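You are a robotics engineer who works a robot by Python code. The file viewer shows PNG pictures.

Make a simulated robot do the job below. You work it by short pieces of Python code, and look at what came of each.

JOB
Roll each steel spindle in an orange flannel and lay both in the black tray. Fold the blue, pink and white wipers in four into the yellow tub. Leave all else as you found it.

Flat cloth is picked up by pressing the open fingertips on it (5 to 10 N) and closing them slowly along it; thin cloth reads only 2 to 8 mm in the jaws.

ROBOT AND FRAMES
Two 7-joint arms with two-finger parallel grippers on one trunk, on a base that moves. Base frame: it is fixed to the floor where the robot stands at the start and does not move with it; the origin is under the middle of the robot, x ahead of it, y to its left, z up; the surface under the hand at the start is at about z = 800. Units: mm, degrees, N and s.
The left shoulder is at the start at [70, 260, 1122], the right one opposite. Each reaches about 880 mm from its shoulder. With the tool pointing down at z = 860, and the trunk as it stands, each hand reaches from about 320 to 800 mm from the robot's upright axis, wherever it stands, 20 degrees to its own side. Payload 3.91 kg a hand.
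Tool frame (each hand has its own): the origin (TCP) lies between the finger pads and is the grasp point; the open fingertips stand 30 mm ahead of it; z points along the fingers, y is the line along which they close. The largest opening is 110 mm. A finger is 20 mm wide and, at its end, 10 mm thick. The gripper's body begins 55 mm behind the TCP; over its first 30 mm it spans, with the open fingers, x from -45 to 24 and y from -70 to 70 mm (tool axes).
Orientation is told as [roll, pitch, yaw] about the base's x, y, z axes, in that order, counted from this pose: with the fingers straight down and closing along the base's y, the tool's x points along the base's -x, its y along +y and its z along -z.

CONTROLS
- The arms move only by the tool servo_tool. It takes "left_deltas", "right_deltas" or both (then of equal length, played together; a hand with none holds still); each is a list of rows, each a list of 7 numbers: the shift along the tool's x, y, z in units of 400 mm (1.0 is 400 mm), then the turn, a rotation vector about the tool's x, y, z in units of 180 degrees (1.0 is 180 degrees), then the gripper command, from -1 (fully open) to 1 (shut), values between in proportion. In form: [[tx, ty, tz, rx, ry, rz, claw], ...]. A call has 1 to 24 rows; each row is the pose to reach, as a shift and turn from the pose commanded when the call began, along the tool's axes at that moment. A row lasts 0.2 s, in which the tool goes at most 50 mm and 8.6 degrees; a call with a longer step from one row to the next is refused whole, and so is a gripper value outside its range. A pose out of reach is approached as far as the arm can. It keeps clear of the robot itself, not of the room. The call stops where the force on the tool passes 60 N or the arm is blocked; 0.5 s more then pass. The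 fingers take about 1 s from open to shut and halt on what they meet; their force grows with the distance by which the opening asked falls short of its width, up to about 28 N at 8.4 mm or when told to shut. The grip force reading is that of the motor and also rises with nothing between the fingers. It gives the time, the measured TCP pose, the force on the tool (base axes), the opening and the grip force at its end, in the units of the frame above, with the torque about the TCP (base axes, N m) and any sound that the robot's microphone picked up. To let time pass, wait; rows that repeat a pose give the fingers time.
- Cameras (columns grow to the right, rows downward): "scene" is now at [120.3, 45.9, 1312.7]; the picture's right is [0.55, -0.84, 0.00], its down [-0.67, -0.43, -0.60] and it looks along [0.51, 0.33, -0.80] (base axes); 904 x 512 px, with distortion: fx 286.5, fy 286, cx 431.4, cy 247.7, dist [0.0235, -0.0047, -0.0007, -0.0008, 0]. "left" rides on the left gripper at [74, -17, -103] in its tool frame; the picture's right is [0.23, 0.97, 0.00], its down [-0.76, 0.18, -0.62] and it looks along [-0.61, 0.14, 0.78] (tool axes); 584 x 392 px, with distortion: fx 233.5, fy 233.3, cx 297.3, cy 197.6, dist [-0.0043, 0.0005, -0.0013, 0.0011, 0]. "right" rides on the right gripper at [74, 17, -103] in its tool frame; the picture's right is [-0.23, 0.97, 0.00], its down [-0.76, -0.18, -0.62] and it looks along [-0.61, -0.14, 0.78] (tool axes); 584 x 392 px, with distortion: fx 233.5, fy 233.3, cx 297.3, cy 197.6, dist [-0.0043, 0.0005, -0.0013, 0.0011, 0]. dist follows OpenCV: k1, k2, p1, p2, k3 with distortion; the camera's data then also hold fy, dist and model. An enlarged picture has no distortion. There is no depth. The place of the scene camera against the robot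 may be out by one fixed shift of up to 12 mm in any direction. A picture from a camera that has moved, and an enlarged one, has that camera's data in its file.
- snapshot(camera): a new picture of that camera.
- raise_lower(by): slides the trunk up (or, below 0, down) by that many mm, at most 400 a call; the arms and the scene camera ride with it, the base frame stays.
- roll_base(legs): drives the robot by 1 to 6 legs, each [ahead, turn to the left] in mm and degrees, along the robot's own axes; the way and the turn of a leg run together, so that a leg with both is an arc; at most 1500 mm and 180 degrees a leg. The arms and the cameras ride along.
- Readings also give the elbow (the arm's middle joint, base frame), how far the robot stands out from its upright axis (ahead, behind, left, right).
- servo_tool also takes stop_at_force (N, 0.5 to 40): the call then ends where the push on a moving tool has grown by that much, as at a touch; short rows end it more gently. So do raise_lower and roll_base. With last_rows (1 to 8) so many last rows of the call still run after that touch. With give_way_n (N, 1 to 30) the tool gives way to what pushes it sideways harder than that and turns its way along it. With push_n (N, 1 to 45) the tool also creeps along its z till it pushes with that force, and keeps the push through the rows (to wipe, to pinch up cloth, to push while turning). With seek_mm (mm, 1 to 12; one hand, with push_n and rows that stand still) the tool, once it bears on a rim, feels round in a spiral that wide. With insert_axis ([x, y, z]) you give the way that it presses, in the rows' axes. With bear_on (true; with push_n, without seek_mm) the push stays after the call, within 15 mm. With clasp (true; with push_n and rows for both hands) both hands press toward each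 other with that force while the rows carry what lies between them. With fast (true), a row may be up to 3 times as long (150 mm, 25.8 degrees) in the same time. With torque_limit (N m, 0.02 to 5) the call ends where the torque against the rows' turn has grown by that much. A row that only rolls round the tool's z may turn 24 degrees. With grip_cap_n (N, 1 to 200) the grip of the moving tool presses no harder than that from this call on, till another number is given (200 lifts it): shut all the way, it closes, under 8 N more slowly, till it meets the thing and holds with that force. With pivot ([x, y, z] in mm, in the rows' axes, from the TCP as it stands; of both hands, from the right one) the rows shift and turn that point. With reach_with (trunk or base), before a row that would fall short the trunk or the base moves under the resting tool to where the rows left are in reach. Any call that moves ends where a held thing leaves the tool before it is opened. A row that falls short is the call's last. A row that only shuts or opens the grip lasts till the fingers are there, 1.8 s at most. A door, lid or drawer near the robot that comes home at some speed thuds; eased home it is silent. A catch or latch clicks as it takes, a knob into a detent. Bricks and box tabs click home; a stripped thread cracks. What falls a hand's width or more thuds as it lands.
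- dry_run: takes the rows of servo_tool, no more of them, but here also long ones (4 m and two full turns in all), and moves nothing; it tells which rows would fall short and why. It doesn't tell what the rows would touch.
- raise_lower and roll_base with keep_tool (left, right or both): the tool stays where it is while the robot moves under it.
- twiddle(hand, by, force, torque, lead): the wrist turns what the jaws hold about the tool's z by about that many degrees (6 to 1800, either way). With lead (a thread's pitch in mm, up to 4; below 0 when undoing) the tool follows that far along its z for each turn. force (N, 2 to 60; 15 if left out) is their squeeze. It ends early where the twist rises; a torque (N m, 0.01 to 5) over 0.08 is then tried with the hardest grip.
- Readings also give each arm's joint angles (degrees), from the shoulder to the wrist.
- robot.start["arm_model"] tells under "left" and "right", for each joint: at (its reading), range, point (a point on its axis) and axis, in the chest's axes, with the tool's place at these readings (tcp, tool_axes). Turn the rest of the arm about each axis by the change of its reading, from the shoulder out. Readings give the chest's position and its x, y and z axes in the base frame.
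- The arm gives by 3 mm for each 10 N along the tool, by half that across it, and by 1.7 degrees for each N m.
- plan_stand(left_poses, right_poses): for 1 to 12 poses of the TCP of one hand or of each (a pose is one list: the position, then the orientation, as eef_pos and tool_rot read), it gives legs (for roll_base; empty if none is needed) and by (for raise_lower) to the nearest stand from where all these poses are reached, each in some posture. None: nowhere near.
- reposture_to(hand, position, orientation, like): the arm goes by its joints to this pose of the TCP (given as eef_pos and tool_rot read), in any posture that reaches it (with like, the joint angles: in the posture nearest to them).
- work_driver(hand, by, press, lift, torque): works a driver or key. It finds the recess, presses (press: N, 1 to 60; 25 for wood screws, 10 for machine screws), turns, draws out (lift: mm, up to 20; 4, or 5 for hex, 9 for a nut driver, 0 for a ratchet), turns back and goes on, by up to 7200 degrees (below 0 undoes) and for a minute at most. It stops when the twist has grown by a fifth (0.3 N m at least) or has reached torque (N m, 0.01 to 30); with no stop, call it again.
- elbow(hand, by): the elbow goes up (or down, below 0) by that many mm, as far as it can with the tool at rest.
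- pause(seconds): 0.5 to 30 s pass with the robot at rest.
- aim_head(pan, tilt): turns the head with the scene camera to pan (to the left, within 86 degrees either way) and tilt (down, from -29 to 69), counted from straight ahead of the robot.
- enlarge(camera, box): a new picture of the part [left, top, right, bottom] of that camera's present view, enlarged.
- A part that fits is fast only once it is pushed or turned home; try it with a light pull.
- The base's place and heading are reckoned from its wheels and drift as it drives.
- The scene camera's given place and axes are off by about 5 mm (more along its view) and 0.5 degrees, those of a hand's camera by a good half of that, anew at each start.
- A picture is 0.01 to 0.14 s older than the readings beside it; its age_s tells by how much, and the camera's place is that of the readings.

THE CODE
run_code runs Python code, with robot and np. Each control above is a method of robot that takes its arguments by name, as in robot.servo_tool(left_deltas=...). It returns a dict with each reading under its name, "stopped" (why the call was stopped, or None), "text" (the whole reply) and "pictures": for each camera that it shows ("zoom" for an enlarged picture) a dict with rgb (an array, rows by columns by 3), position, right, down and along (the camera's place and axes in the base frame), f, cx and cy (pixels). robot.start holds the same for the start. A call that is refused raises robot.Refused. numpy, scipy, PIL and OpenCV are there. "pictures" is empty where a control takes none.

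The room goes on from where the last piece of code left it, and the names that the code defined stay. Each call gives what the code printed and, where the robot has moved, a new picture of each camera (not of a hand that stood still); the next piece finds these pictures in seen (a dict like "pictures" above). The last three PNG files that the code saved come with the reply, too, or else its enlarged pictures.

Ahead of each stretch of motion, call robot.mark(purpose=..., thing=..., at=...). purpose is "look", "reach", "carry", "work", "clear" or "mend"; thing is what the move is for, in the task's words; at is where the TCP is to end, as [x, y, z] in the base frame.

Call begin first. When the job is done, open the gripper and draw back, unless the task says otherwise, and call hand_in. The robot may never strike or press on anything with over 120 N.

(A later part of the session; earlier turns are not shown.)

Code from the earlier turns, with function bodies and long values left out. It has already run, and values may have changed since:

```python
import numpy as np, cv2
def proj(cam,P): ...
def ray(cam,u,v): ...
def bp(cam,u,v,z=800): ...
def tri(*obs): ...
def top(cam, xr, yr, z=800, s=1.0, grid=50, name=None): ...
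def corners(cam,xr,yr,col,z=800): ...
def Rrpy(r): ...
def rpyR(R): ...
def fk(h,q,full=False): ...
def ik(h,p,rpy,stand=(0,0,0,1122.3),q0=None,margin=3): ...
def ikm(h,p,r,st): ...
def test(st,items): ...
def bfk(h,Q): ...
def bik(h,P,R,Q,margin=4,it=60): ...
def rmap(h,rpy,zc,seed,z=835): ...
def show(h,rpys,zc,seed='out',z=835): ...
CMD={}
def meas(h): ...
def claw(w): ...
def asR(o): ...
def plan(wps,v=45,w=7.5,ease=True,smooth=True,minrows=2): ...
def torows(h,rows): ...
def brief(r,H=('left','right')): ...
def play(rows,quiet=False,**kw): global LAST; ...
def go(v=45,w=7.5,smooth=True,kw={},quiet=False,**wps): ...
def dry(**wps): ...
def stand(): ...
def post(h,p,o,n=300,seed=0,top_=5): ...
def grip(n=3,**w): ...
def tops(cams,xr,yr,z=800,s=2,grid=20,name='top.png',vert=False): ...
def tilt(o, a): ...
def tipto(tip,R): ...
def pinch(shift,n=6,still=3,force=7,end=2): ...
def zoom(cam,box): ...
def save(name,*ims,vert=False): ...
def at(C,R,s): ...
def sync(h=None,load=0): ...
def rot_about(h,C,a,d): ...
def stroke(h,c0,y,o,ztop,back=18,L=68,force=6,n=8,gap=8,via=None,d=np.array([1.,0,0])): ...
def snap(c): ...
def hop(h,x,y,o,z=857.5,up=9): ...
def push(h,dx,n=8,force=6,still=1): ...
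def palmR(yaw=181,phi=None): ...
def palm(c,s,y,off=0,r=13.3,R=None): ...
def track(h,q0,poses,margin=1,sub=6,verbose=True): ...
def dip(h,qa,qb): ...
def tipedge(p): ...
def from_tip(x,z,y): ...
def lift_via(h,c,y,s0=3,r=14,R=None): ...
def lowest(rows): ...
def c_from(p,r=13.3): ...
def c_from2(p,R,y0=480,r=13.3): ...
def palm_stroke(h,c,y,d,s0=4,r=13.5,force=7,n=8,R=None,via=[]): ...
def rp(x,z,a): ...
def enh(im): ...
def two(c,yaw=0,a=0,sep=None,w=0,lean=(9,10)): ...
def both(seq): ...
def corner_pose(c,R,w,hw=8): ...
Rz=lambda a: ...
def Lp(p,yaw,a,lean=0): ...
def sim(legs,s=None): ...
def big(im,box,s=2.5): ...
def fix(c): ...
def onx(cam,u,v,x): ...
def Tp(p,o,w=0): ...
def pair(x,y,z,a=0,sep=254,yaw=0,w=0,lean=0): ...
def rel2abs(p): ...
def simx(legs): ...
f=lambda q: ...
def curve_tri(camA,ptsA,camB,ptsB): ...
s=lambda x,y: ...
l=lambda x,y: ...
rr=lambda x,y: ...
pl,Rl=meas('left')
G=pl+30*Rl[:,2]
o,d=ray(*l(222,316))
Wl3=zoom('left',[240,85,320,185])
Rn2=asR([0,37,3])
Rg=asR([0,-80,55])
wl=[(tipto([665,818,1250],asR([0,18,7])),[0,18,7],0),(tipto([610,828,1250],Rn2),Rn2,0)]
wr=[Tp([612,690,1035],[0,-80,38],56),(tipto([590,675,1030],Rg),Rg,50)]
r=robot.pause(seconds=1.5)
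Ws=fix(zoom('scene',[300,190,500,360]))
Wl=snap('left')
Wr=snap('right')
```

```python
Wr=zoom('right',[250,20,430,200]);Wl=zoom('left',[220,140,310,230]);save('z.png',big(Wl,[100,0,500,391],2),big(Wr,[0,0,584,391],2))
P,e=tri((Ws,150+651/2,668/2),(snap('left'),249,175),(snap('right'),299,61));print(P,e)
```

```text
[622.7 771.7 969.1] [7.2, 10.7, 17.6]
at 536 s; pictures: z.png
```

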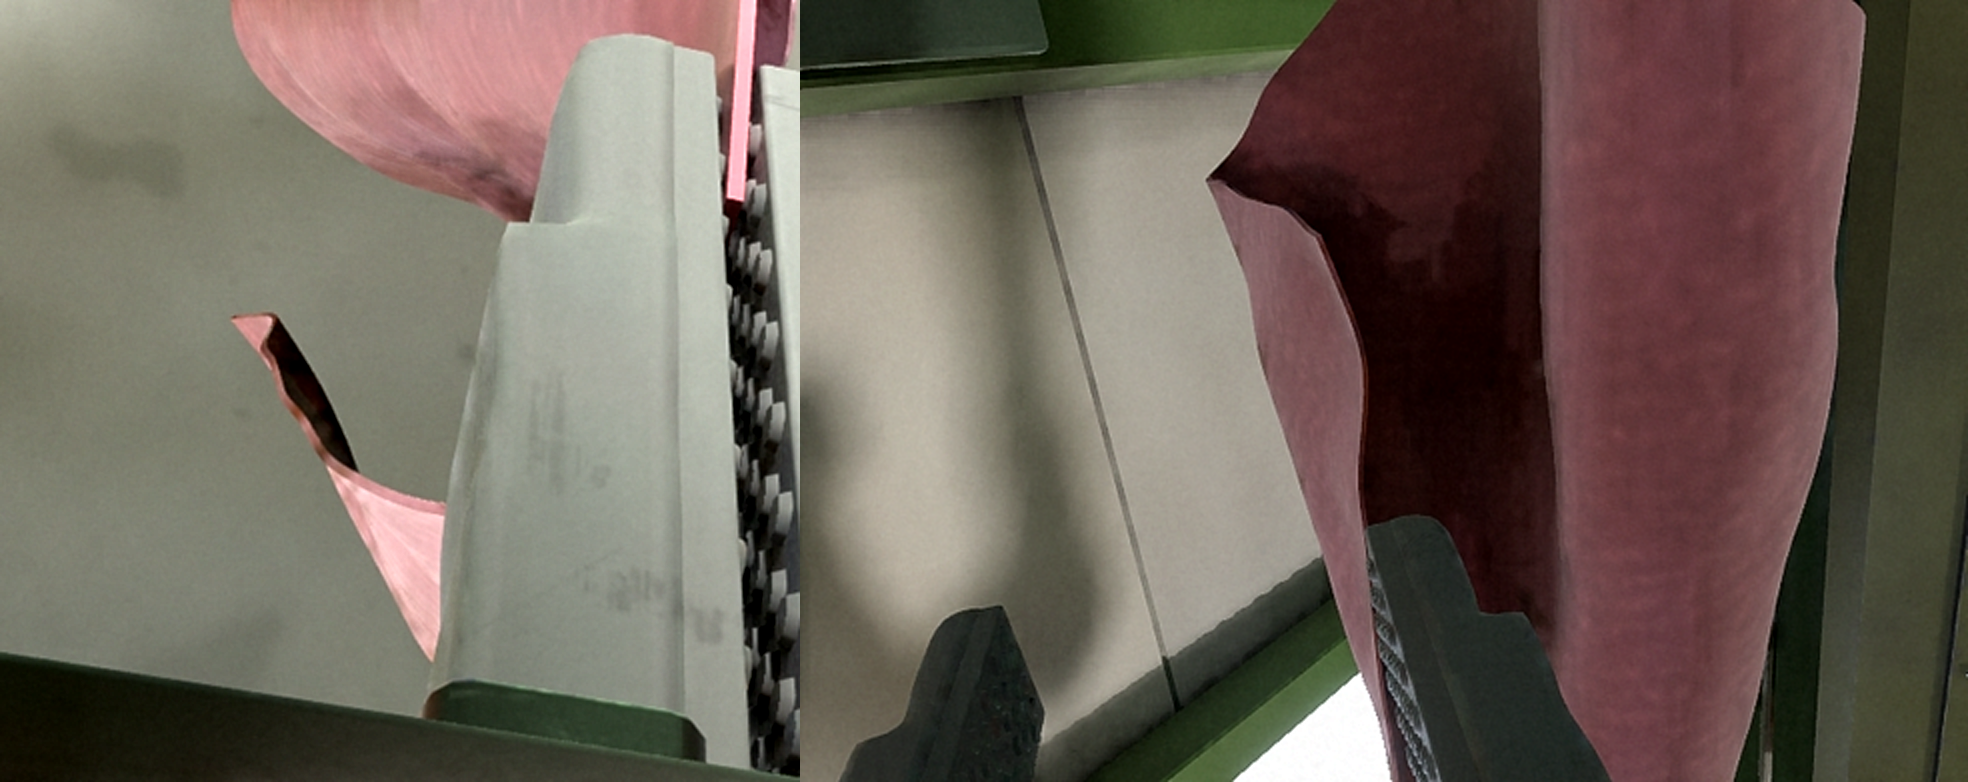

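```python
Ws=fix(zoom('scene',[360,240,440,310]));save('z1.png',big(Ws,[0,0,904,512],1.2))
Sx=fix(snap('scene'))
print(proj(Ws,[630,765,1000]))
l=lambda x,y:(Wl,100+x/2,y/2);rr=lambda x,y:(Wr,(x-800)/2,y/2)
for c in [(1320,235),(1290,208),(1230,192),(1208,180)]:
    print(c,tri(l(232,318),rr(*c)))
print('U');
for o_ in curve_tri(Wl,[l(*p)[1:] for p in [(262,350),(290,400),(330,460),(400,500)]],Wr,[rr(*p)[1:] for p in [(1290,208),(1320,235),(1352,310),(1366,380),(1362,500),(1372,600),(1390,780)]]): print(o_)
```

```text
[539.4 359.4]
(1320, 235) (array([619.6, 776.8, 987.3]), [1.6, 1.6])
(1290, 208) (array([621.6, 774.8, 980.9]), [4.2, 4.2])
(1230, 192) (array([626. , 770.8, 975. ]), [9.9, 9.9])
(1208, 180) (array([627.4, 769.3, 971.9]), [11.9, 11.9])
U
(array([623.2, 785.6, 998.8]), 0.0)
(array([631.3, 792.5, 987.7]), 0.0)
(array([ 639. ,  804.8, 1066.4]), 0.0)
(array([645.6, 818.3, 992.6]), 0.1)
at 536 s; pictures: z1.png
```

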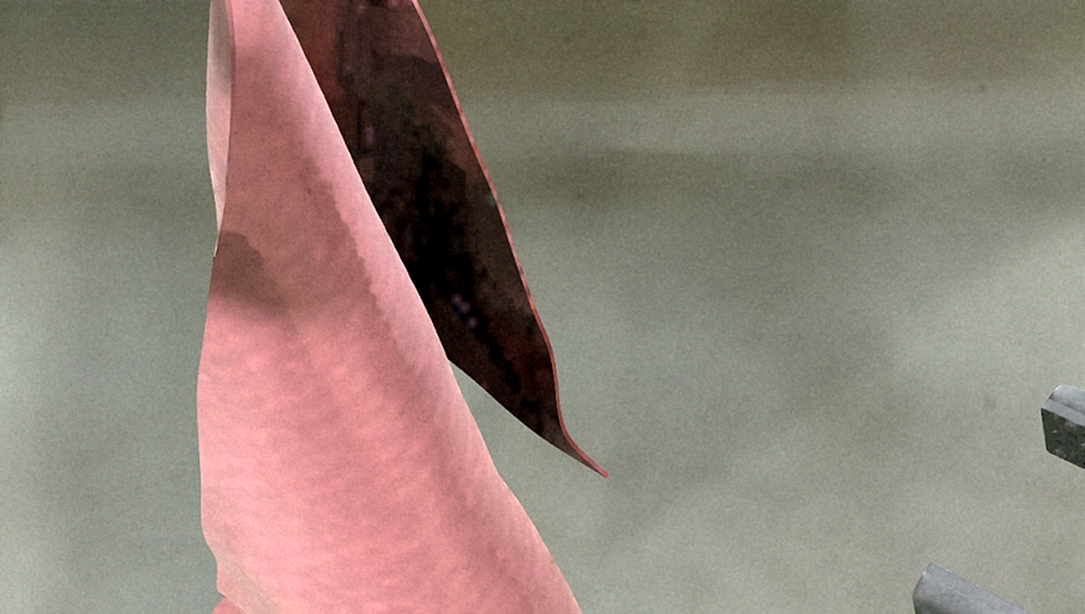

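```python
s=lambda x,y:(Ws,x/1.2,y/1.2)
P,e=tri(s(608,477),l(232,318));print(P,e,proj(Wr,P)*2+[800,0])
print(tri(s(608,477),l(232,318),rr(1330,255)))
for o_ in curve_tri(Ws,[s(*p)[1:] for p in [(565,430),(553,360),(520,270),(480,165)]],Wr,[rr(*p)[1:] for p in [(1320,235),(1352,310),(1366,380),(1362,500),(1372,600),(1390,780)]]): print('U',o_)
for o_ in curve_tri(Ws,[s(*p)[1:] for p in [(545,438),(500,402),(452,362)]],Wl,[l(*p)[1:] for p in [(232,318),(275,315),(310,370),(335,420),(356,468)]]): print('c',o_)
```

```text
[618.8 776.9 994.3] [1.4, 1.4] [1336.2  268.3]
(array([619.5, 776.8, 991.9]), [1.5, 1.7, 0.4])
U (array([ 620.7,  785.4, 1017.2]), 0.1)
U (array([ 626. ,  786.5, 1043.7]), 0.1)
U (array([ 632.1,  792.3, 1076.1]), 0.1)
U (array([ 638.1,  798.9, 1112. ]), 0.1)
c (array([ 619.6,  790.7, 1015.1]), 0.0)
c (array([ 635.3,  804.4, 1007.1]), 0.0)
c (array([ 639.2,  812.2, 1023.1]), 3.7)
at 536 s; pictures: none, as the robot has not moved
```

```python
Rg=asR([0,-80,58]);T=np.array([631,799,1003.])
r=go(right=[(tipto(T-Rg[:,2]*55,Rg),Rg,36),(tipto(T,Rg),Rg,30)],v=[24,14])
Wr=zoom('right',[200,60,420,230]);Wl=zoom('left',[190,110,330,230]);save('z.png',enh(Wr['rgb']),enh(Wl['rgb']))
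Ws=zoom('scene',[340,230,490,340]);save('z1.png',enh(Ws['rgb']))
```

```text
t 538.3 stopped None
 right [615.0, 774.0, 1008.5] [-1.0, -79.8, 59.2] F[-0.1, -0.3, 0.2] T[-0.02, 0.01, 0.02] w30.8 g0.2 q[40, 25, -95, 99, 22, -12, 42]
  right joints allow a turn about the tool's z of: [170.0, -230.0] | stops so far: 1
at 538 s; pictures: scene, right, z.png, z1.png
```

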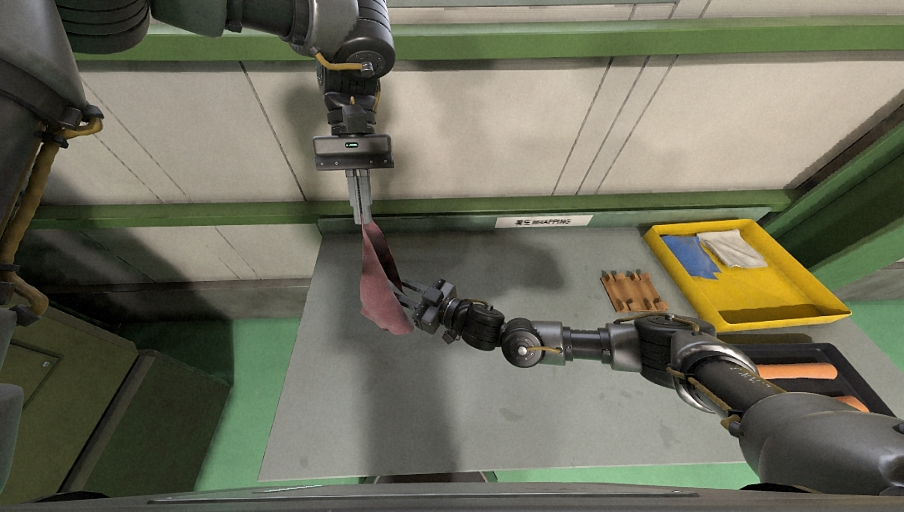

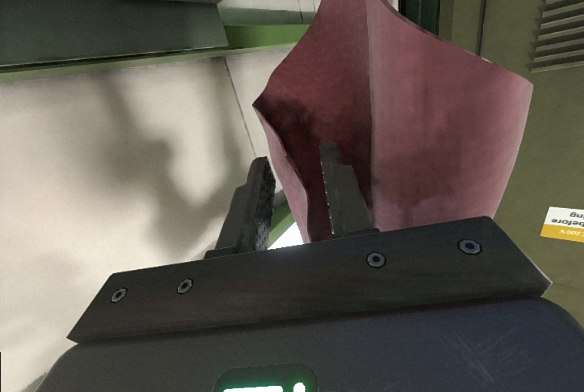

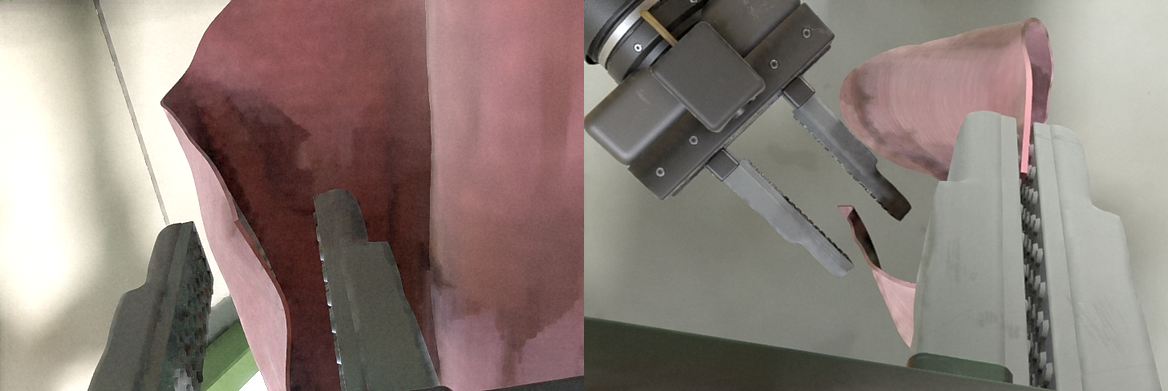

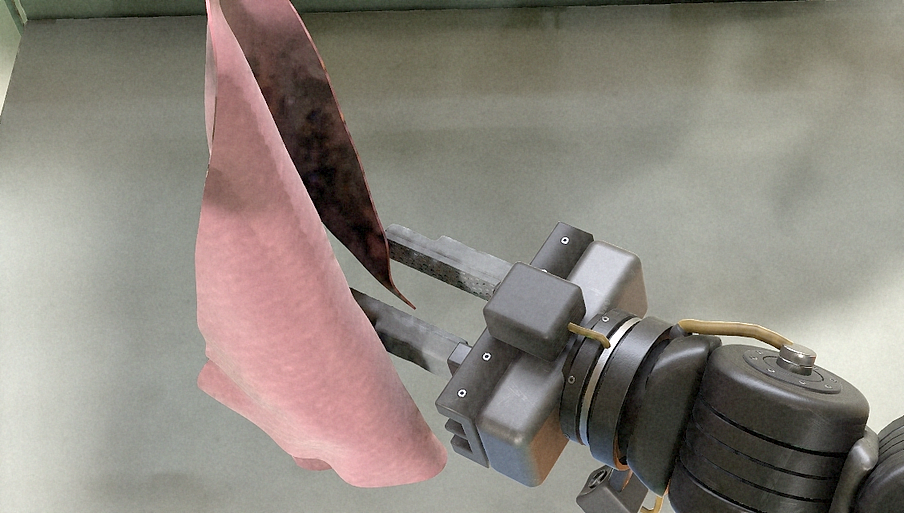

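```python
r=grip(n=7,right=0);r=play({'right':[(CMD['right'][0],CMD['right'][1],0)]*2},quiet=True)
print(r['right_gripper_width'],r['right_grip_force'])
wl=[Tp([606,832,1244],[0,26,-15]),Tp([596,838,1232],[0,8,-42]),Tp([580,843,1215],[0,-10,-70]),Tp([560,846,1200],[0,-20,-90])]
wr=[Tp([622,752,1018],[0,-72,64]),Tp([604,680,1055],[0,-52,74]),Tp([580,622,1120],[0,-26,84]),Tp([560,602,1200],[0,-4,90])]
print([round(np.linalg.norm((a[0]+30*a[1][:,2])-(b_[0]+30*b_[1][:,2]))) for a,b_ in zip(wl,wr)])
dry(left=wl,right=wr)
if r['right_gripper_width']>0.4:
    robot.mark(purpose='work',thing='pink wiper, spread by two corners',at=[560,600,1230])
    r=go(left=wl,right=wr,v=30,w=7)
    r=robot.pause(seconds=1.0);LAST=dict(r)
    Ws=fix(zoom('scene',[320,230,550,380]));Wl=zoom('left',[150,0,420,200]);Wr=zoom('right',[200,20,400,200])
    save('z1.png',enh(Ws['rgb']));save('z.png',enh(Wl['rgb']),enh(Wr['rgb']))
```

```text
t 540.3 stopped None
 right [614.6, 773.7, 1008.8] [-0.6, -79.8, 58.9] F[-0.3, -0.3, 0.2] T[-0.01, 0.01, 0.01] w1.9 g27.8 q[40, 25, -95, 99, 22, -12, 42]
  right joints allow a turn about the tool's z of: [170.0, -230.0] | stops so far: 1
1.9 28.2
[240, 237, 241, 244]
every row is in reach
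t 545.0 stopped None
 left [559.1, 855.9, 1228.6] [0.1, -20.2, -90.2] F[-0.2, -0.4, -0.5] T[0.01, -0.04, 0.02] w1.9 g28.1 q[122, 32, -120, 131, -43, 10, 99]
 right [559.5, 599.6, 1230.3] [0.2, -4.0, 89.7] F[0.2, 0.0, -0.3] T[-0.01, 0.03, -0.03] w1.9 g27.9 q[114, 22, -102, 126, -71, 15, 105]
  left joints allow a turn about the tool's z of: [270.0, -70.0] | right joints allow a turn about the tool's z of: [60.0, -270.0] | stops so far: 1
at 546 s; pictures: scene, right, left, z1.png, z.png
```

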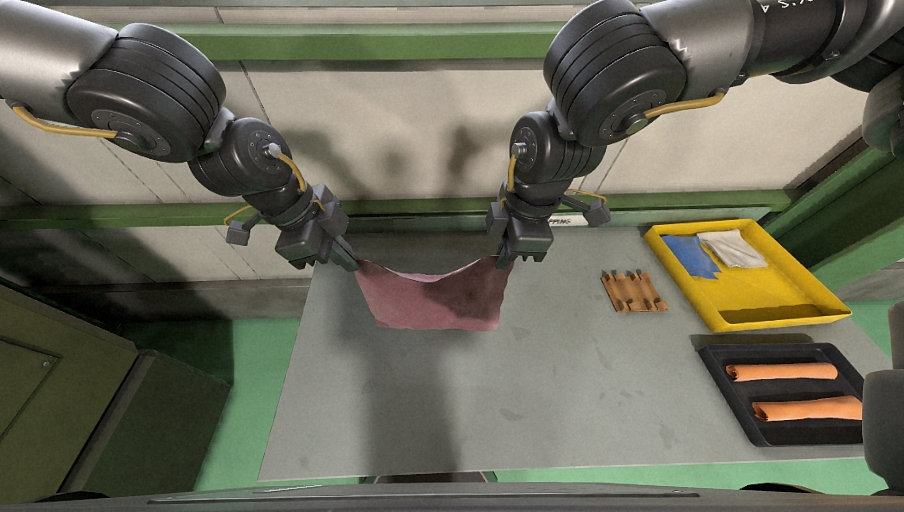

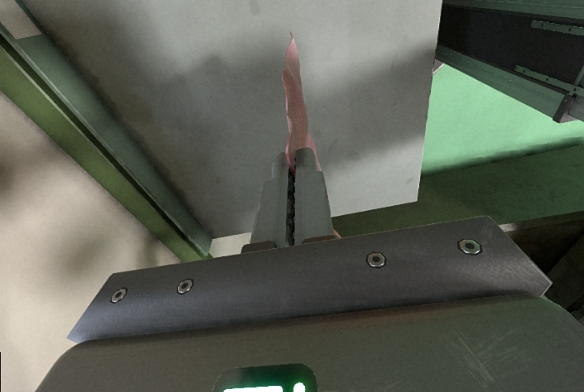

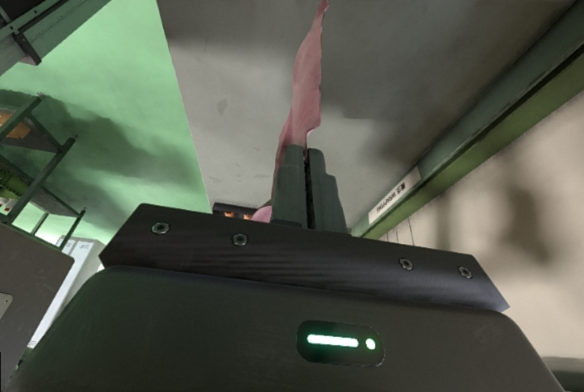

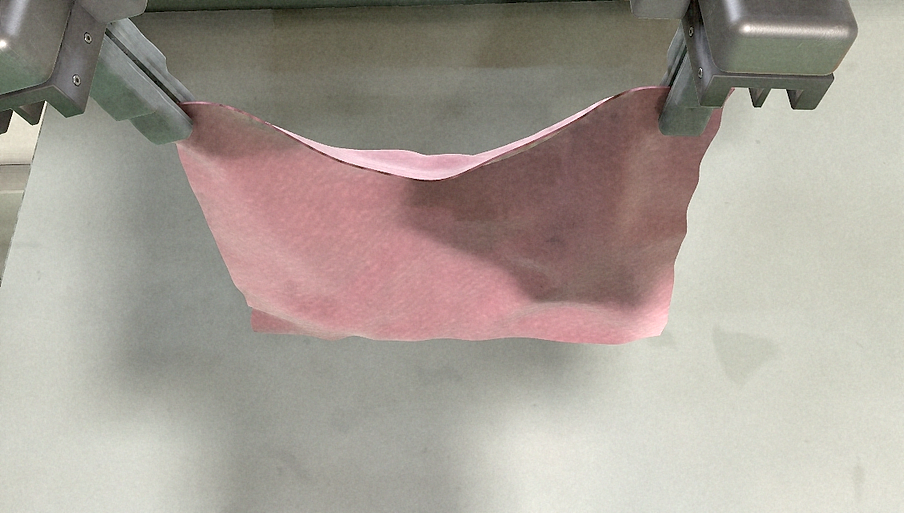

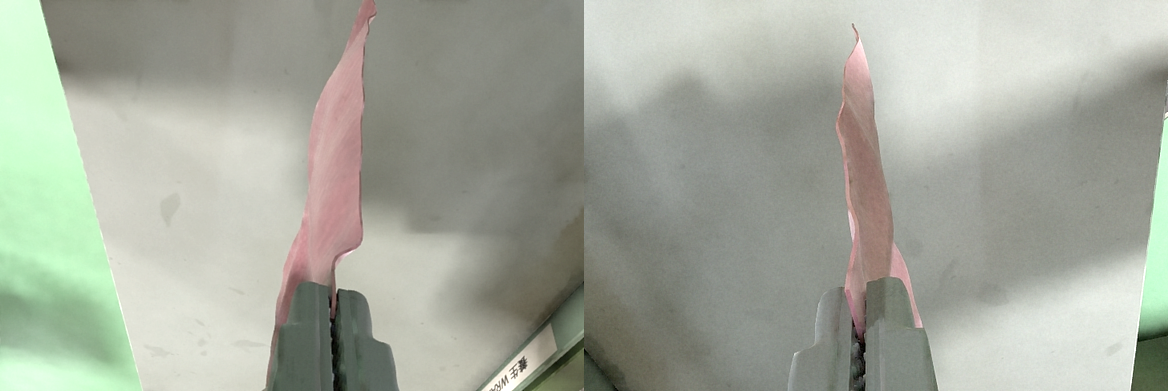

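```python
BR,e=tri((Ws,662,335),(Wr,853-584,24));print('BR',BR,e)
print('BL',onx(Ws,253,331,570),onx(Ws,253,331,560))
for n,uv in dict(TR=(735,88),TRi=(668,88),TLi=(190,102),TL=(178,142)).items(): print(n,onx(Ws,*uv,560))
for z in (1215,1205,1195): print('bow',np.round(bp(Ws,430,180,z)))
S=fix(snap('scene'))
for uv in [(262,479),(330,477),(530,470),(700,464)]: print('edge',np.round(bp(S,*uv,800)))
def pair2(x,y,z,a=0,sep=268,yaw=0,w=0,lean=(18,3)): return two([x,y,z],yaw,a,sep=sep,w=w,lean=lean)
dx=235;dz=200;yc=722;Y=1.9
path=[(275,1001,10),(320,960,12),(385,930,15),(475,920,12),(565,915,3),(533,917,-6),(475,912,-17),(425,884,-25),(391,848,-30),(372,818,-32)]
dry(**both([pair2(x+dx,yc,z+dz,a,yaw=Y) for x,z,a in path]))
```

```text
BR [557.2 564.6 941.1] [0.3, 0.3]
BL [570.  852.9 922.9] [560.  848.3 946.8]
TR [ 560.   581.4 1226.8]
TRi [ 560.   612.8 1227.1]
TLi [ 560.   837.5 1218.1]
TL [ 560.   850.3 1183.9]
bow [ 518.  724. 1215.]
bow [ 524.  724. 1205.]
bow [ 530.  724. 1195.]
edge [ 285. 1083.  800.]
edge [286. 939. 800.]
edge [294. 507. 800.]
edge [305. 134. 800.]
every row is in reach
at 547 s; pictures: scene
```

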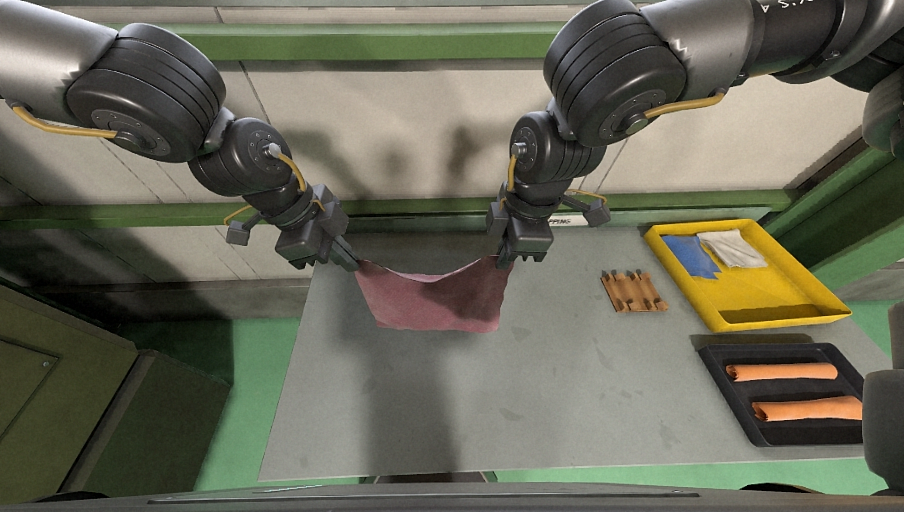

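```python
Y=1.3
robot.mark(purpose='work',thing='pink wiper, first fold',at=[262,860,1030])
r=go(**both([pair2(530,723,1200,5,sep=252,yaw=0.6),pair2(503,722,1200,10,sep=259,yaw=Y)]),v=18)
r=robot.roll_base(legs=[[-245,0]]);LAST=dict(r);sync();print(r['robot x, y, heading'],r['stopped'])
S=fix(snap('scene'));pl,Rl=meas('left');pr,R0=meas('right');print(pl+30*Rl[:,2],pr+30*R0[:,2])
L=snap('left');Rr_=snap('right')
tops([S,L,Rr_],(190,390),(500,950),z=800,s=1.3,grid=20,name='top.png')
```

```text
t 548.1 stopped None
 left [503.5, 861.0, 1228.7] [-10.6, -17.7, -85.3] F[0.2, 0.0, -0.5] T[-0.03, 0.01, -0.01] w1.9 g28.0 q[123, 32, -120, 136, -42, 17, 108]
 right [509.8, 591.1, 1229.7] [10.0, -3.0, 90.8] F[0.1, -0.5, -0.3] T[0.06, -0.01, -0.03] w1.9 g27.9 q[113, 24, -100, 130, -70, 24, 108]
  left joints allow a turn about the tool's z of: [280.0, -60.0] | right joints allow a turn about the tool's z of: [60.0, -280.0] | stops so far: 1
[-101.5, 724.4, -0.2] None
[ 250.2  851.5 1201.4] [ 255.8  592.6 1201.2]
at 551 s; pictures: scene, right, left, top.png
```

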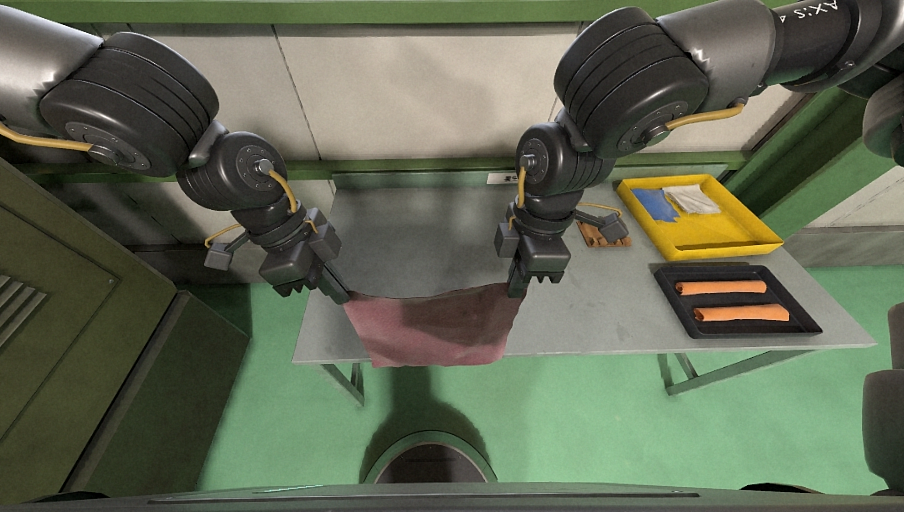

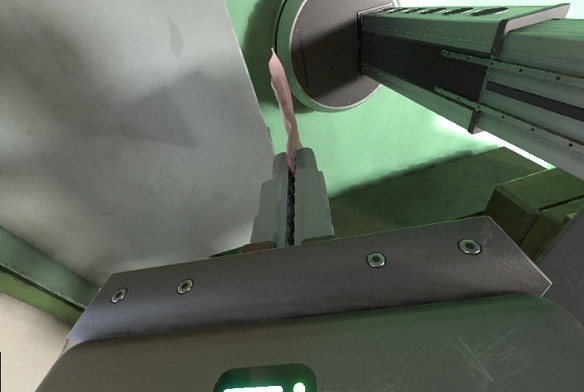

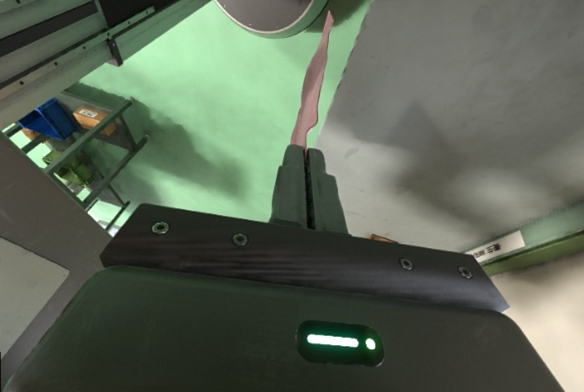

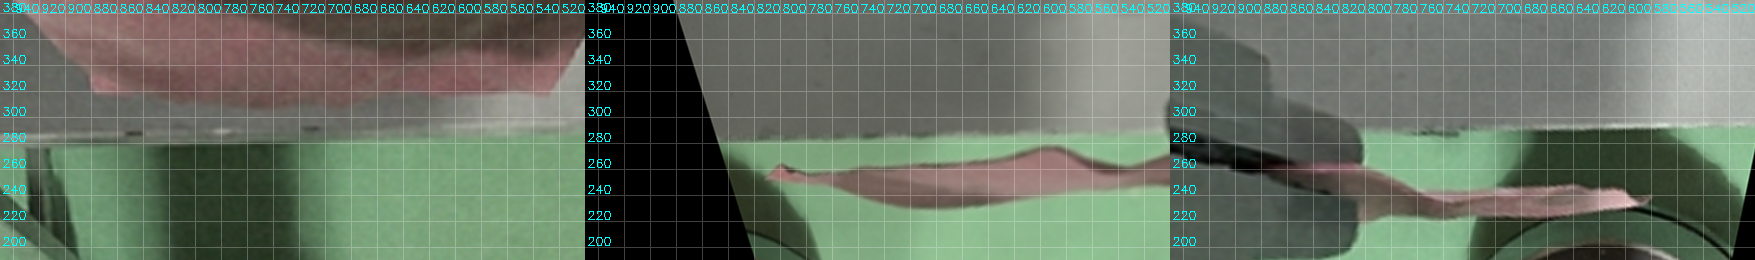

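```python
r=robot.pause(seconds=1.5)
r=robot.raise_lower(by=-200);LAST=dict(r);sync();print(r['chest position'],r['stopped'])
yc=722
seq=[pair2(303,yc,958,12,sep=262,yaw=Y),pair2(368,yc+1,930,15,sep=265,yaw=Y),pair2(458,yc+3,920,12,sep=266,yaw=Y),pair2(546,yc+5,915,3,sep=266,yaw=Y)]
r=go(**both(seq),v=22)
Ws=fix(zoom('scene',[330,190,540,360]));L=snap('left');Rr_=snap('right')
tops([Ws,L,Rr_],(270,590),(530,910),z=801,s=1.6,grid=20,name='top.png')
```

```text
[-100.0, 725.4, 1204.1] None
t 562.7 stopped None
 left [544.5, 869.9, 942.8] [-3.3, -18.0, -87.8] F[-0.2, -1.7, -0.5] T[-0.05, -0.01, 0.01] w1.9 g28.5 q[104, 15, -129, 68, -45, 37, 66]
 right [550.5, 592.3, 944.3] [2.9, -3.1, 91.2] F[-0.2, 1.4, -0.5] T[0.02, 0.01, -0.02] w1.9 g28.2 q[102, 2, -128, 54, -64, 35, 54]
  left joints allow a turn about the tool's z of: [250.0, -130.0] | right joints allow a turn about the tool's z of: [130.0, -240.0] | stops so far: 1
at 563 s; pictures: scene, right, left, top.png
```

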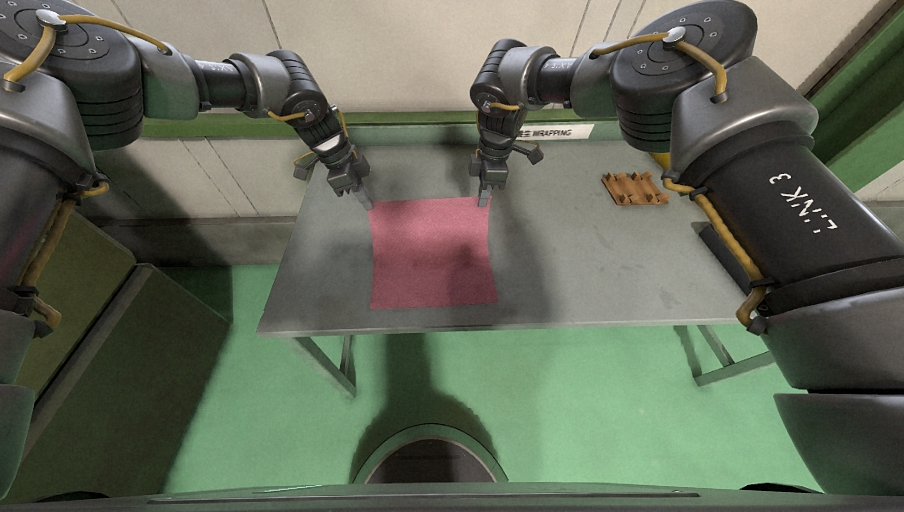

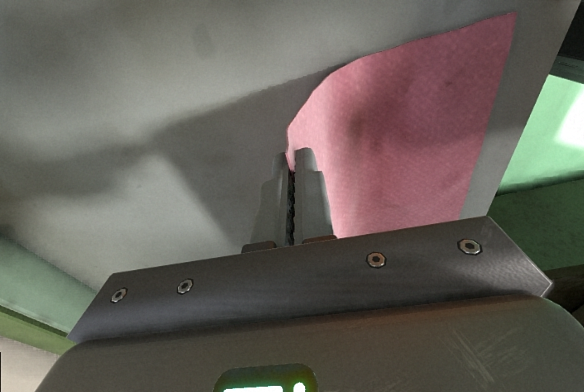

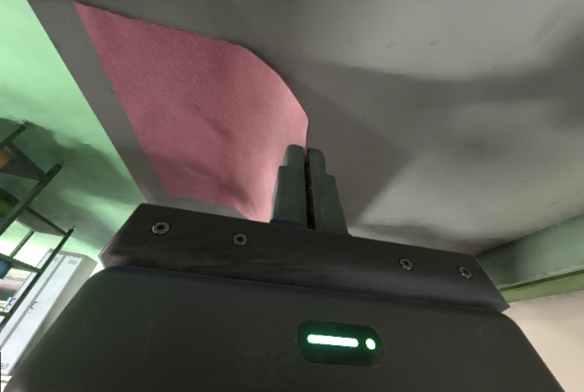

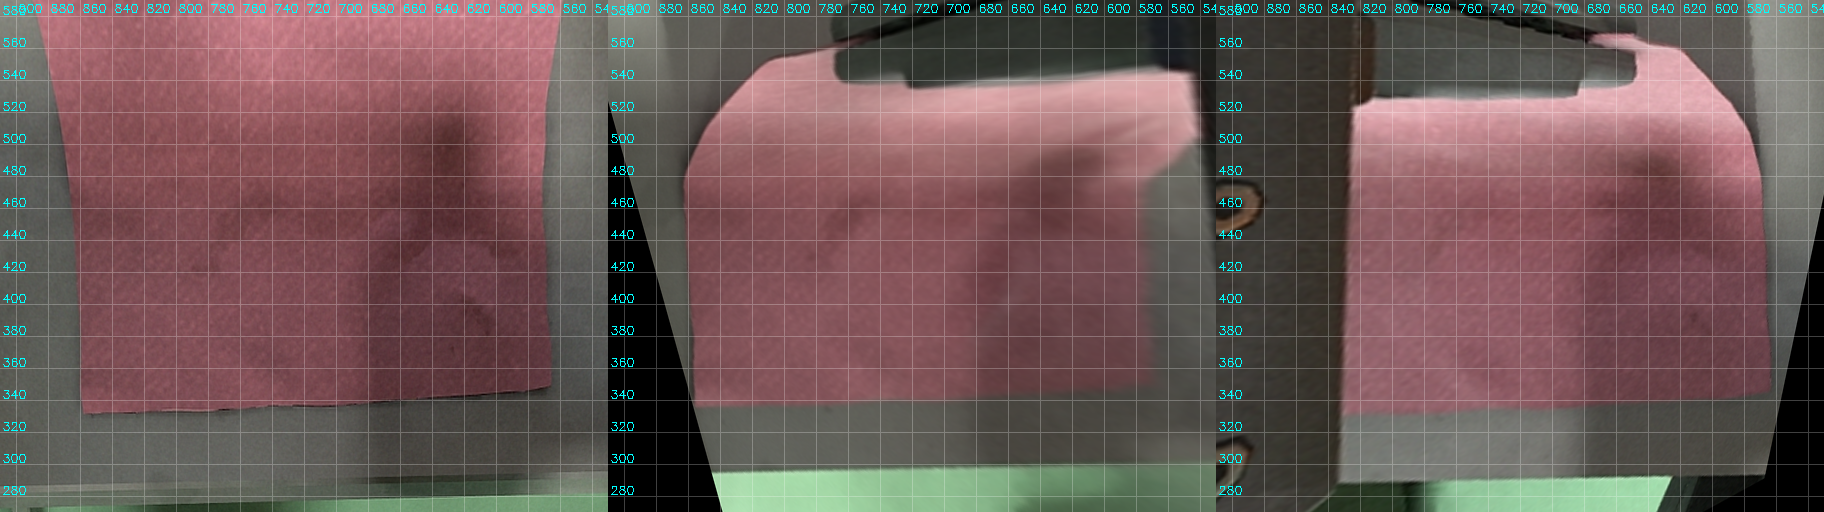

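```python
seq=[pair2(518,724,917,-6,sep=264,yaw=1.8),pair2(463,721,912,-17,sep=263,yaw=2.4),pair2(414,718,884,-25,sep=263,yaw=3.0),pair2(381,717,848,-30,sep=263,yaw=3.4),pair2(363,716,819,-32,sep=263,yaw=3.5)]
dry(**both(seq))
robot.mark(purpose='work',thing='pink wiper, first fold',at=[340,856,843])
r=go(**both(seq),v=[20,22,22,18,12])
Ws=fix(zoom('scene',[330,230,540,400]));L=snap('left');Rr_=snap('right')
tops([Ws,L,Rr_],(270,530),(530,910),z=802,s=1.6,grid=20,name='top.png')
```

```text
every row is in reach
t 566.5 stopped None
 left [339.9, 856.4, 842.7] [33.1, -15.1, -96.4] F[-1.5, -1.0, -0.4] T[0.06, -0.18, 0.09] w1.9 g27.8 q[88, 27, -126, 131, -41, -57, 82]
 right [355.0, 581.6, 843.7] [-31.7, -2.5, 94.9] F[-0.6, 0.0, 0.5] T[0.01, 0.01, 0.01] w1.9 g27.9 q[93, 14, -127, 127, -64, -50, 106]
  left joints allow a turn about the tool's z of: [250.0, -90.0] | right joints allow a turn about the tool's z of: [70.0, -280.0] | stops so far: 1
at 566 s; pictures: scene, right, left, top.png
```

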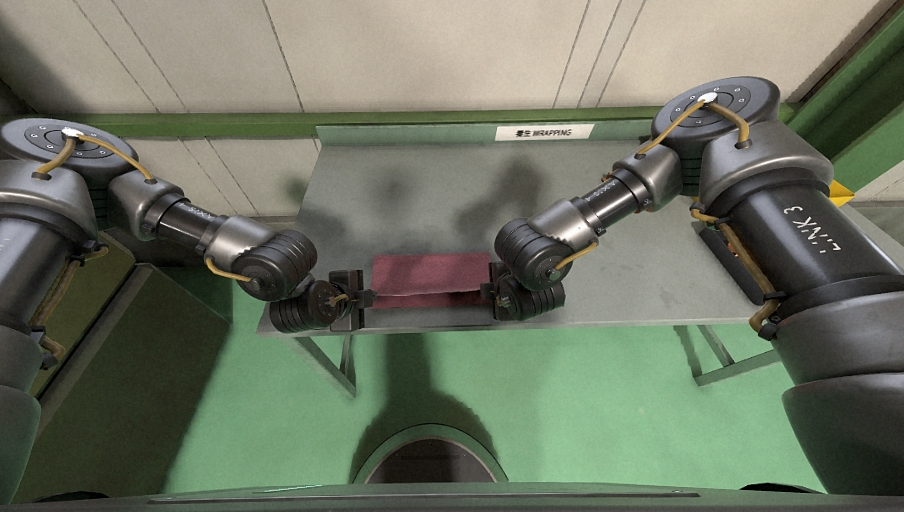

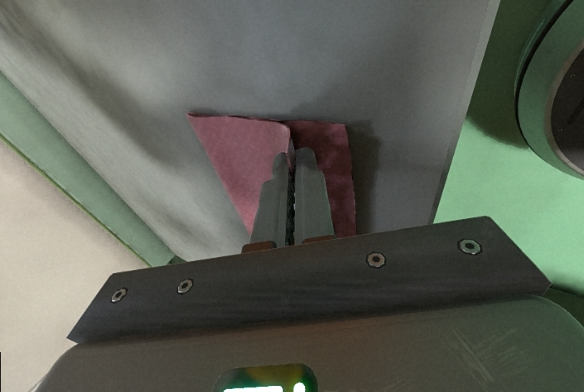

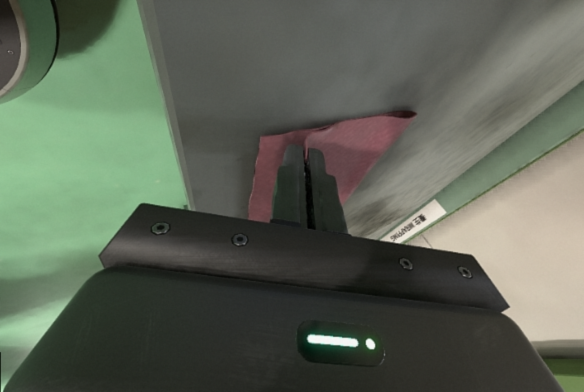

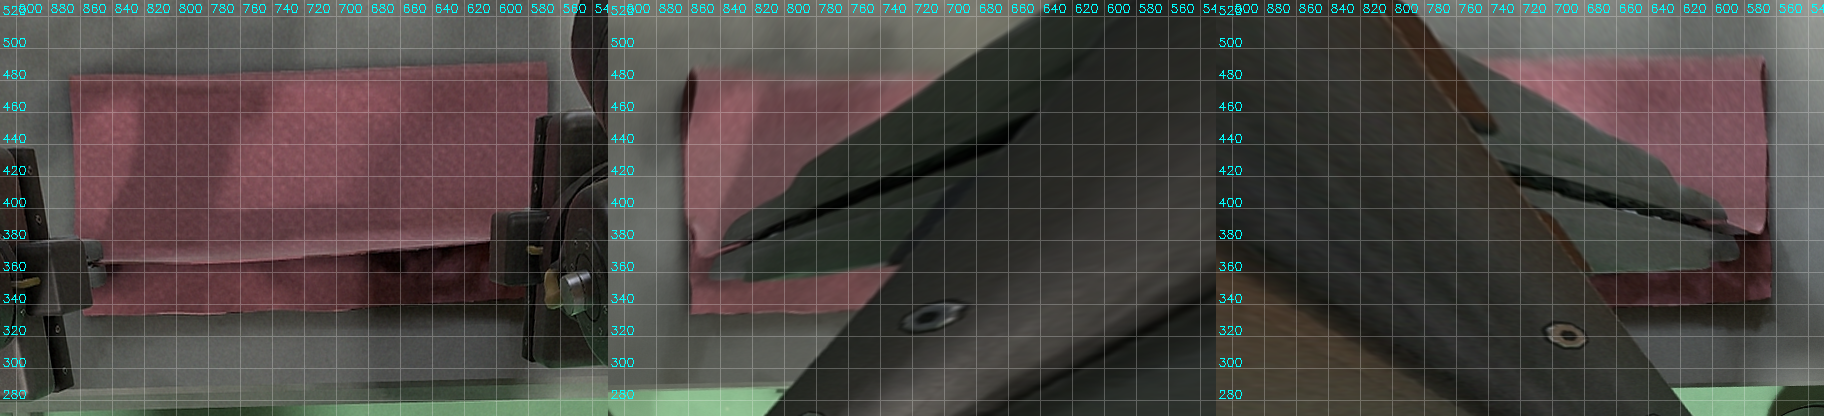

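```python
robot.mark(purpose='clear',thing='pink wiper',at=[320,865,880])
pl,Rl=CMD['left'];pr,R0=CMD['right']
r=go(left=[(pl+[-1,0,0],Rl,14)],right=[(pr+[-2,0,0],R0,14)],v=0.4,quiet=True)
Ra=lambda a:Rz(3.5)@tilt([0,-16,-90],a);Rb=lambda a:Rz(3.5)@tilt([0,-3,90],a)
r=go(left=[(pl+[-21,0,2],Ra(-26),18),(pl+[-30,8,32],Ra(-20),24),((345,830,915),[0,-8,-105],50),((400,745,905),[0,-2,-150],90),((411,712,872),[0,0,-177.5],104)],
     right=[(pr+[-23,0,2],Rb(-26),18),(pr+[-33,-8,32],Rb(-20),24),((350,550,905),tilt([0,-5,90],-12),40),((400,535,915),tilt([0,-8,90],-4),56),((425,530,912),[0,-9,90],56)],v=[10,18,35,40,30])
Ws=fix(zoom('scene',[330,220,540,350]));L=snap('left');Rr_=snap('right')
tops([Ws,L,Rr_],(270,530),(530,910),z=802,s=1.6,grid=20,name='top.png');save('z1.png',enh(Ws['rgb']))
```

```text
t 572.3 stopped None
 left [411.4, 712.1, 871.9] [0.0, -0.1, -177.5] F[0.0, -0.1, 0.1] T[0.0, 0.0, -0.02] w102.8 g0.1 q[102, -8, -126, 84, -54, 15, 6]
 right [424.5, 529.6, 911.0] [-0.2, -8.8, 90.0] F[0.0, -0.3, 0.2] T[0.03, 0.01, 0.01] w55.9 g0.0 q[103, 29, -119, 102, -57, 9, 73]
  left joints allow a turn about the tool's z of: [190.0, -180.0] | right joints allow a turn about the tool's z of: [100.0, -250.0] | stops so far: 1
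at 572 s; pictures: scene, right, left, top.png, z1.png
```

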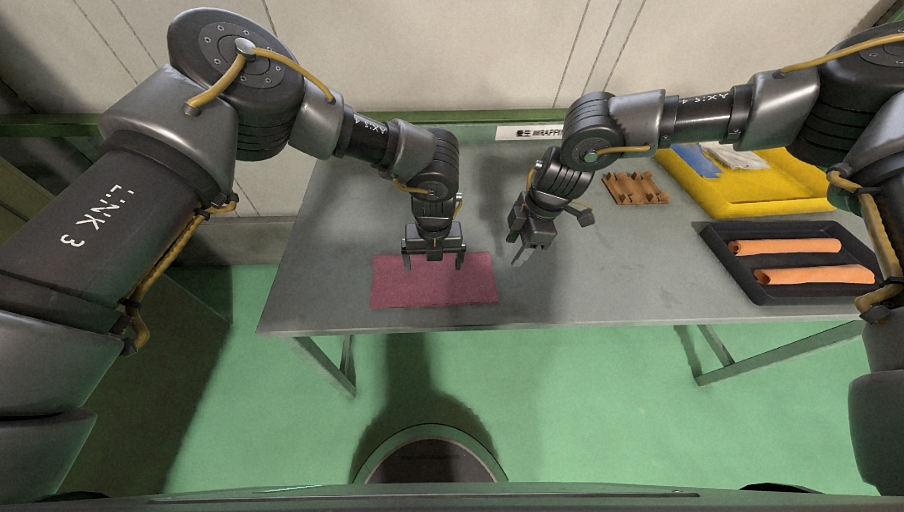

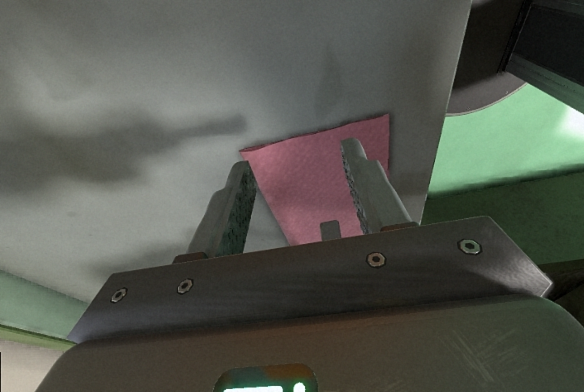

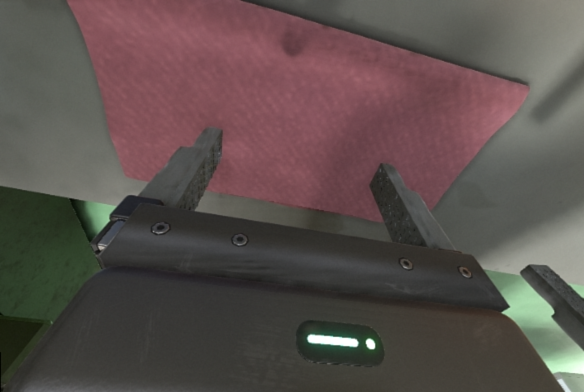

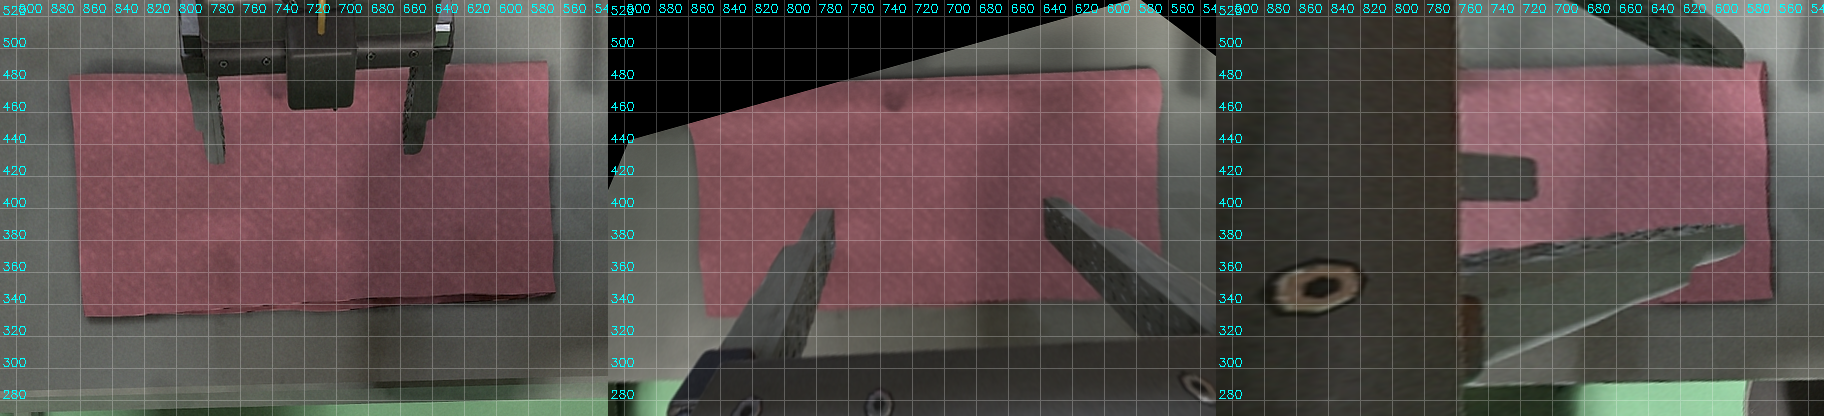

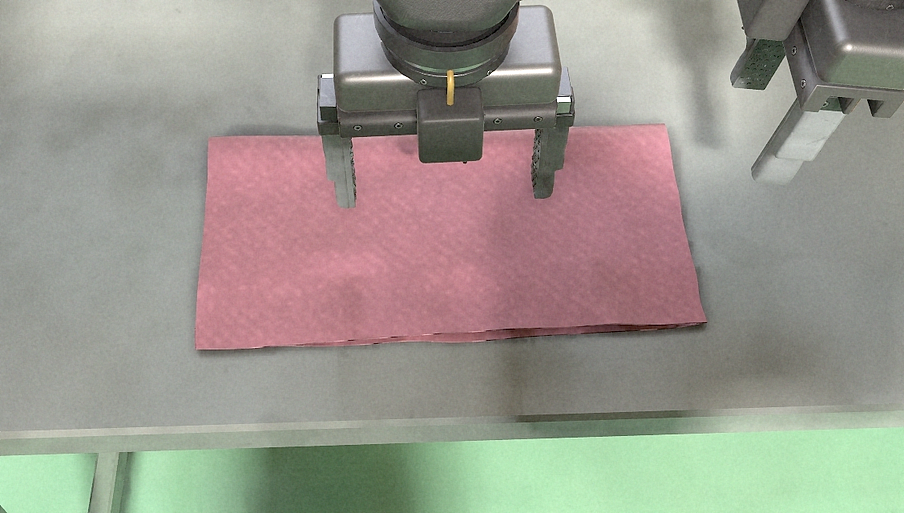

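```python
robot.mark(purpose='work',thing='pink wiper, turn lengthwise',at=[468,724,832])
r=go(left=[((411,713,848),[0,0,-177.8],104),((411,713,835),[0,0,-177.8],104)],v=[22,12],quiet=True)
z0=CMD['left'][0][2]
rows=plan({'left':[((440,716,z0),[0,0,-159],104),((462,721,z0),[0,0,-125],104),((468,724,z0),[0,0,-90],104)]},v=14,w=6.5)
rows['left']=[(CMD['left'][0],CMD['left'][1],104)]*3+rows['left']
r=play(rows,push_n=6)
Ws=fix(zoom('scene',[340,190,520,330]));L=snap('left');Rr_=snap('right')
tops([Ws,L,Rr_],(290,650),(610,850),z=802,s=2,grid=20,name='top.png')
```

```text
t 577.6 stopped None
 left [468.5, 724.2, 831.1] [-0.1, -0.2, -90.3] F[-0.3, -0.2, 7.4] T[0.05, 0.07, -0.11] w102.8 g0.0 q[86, -6, -108, 59, -72, 6, 67]
  left joints allow a turn about the tool's z of: [260.0, -110.0] | stops so far: 1
at 578 s; pictures: scene, left, top.png
```

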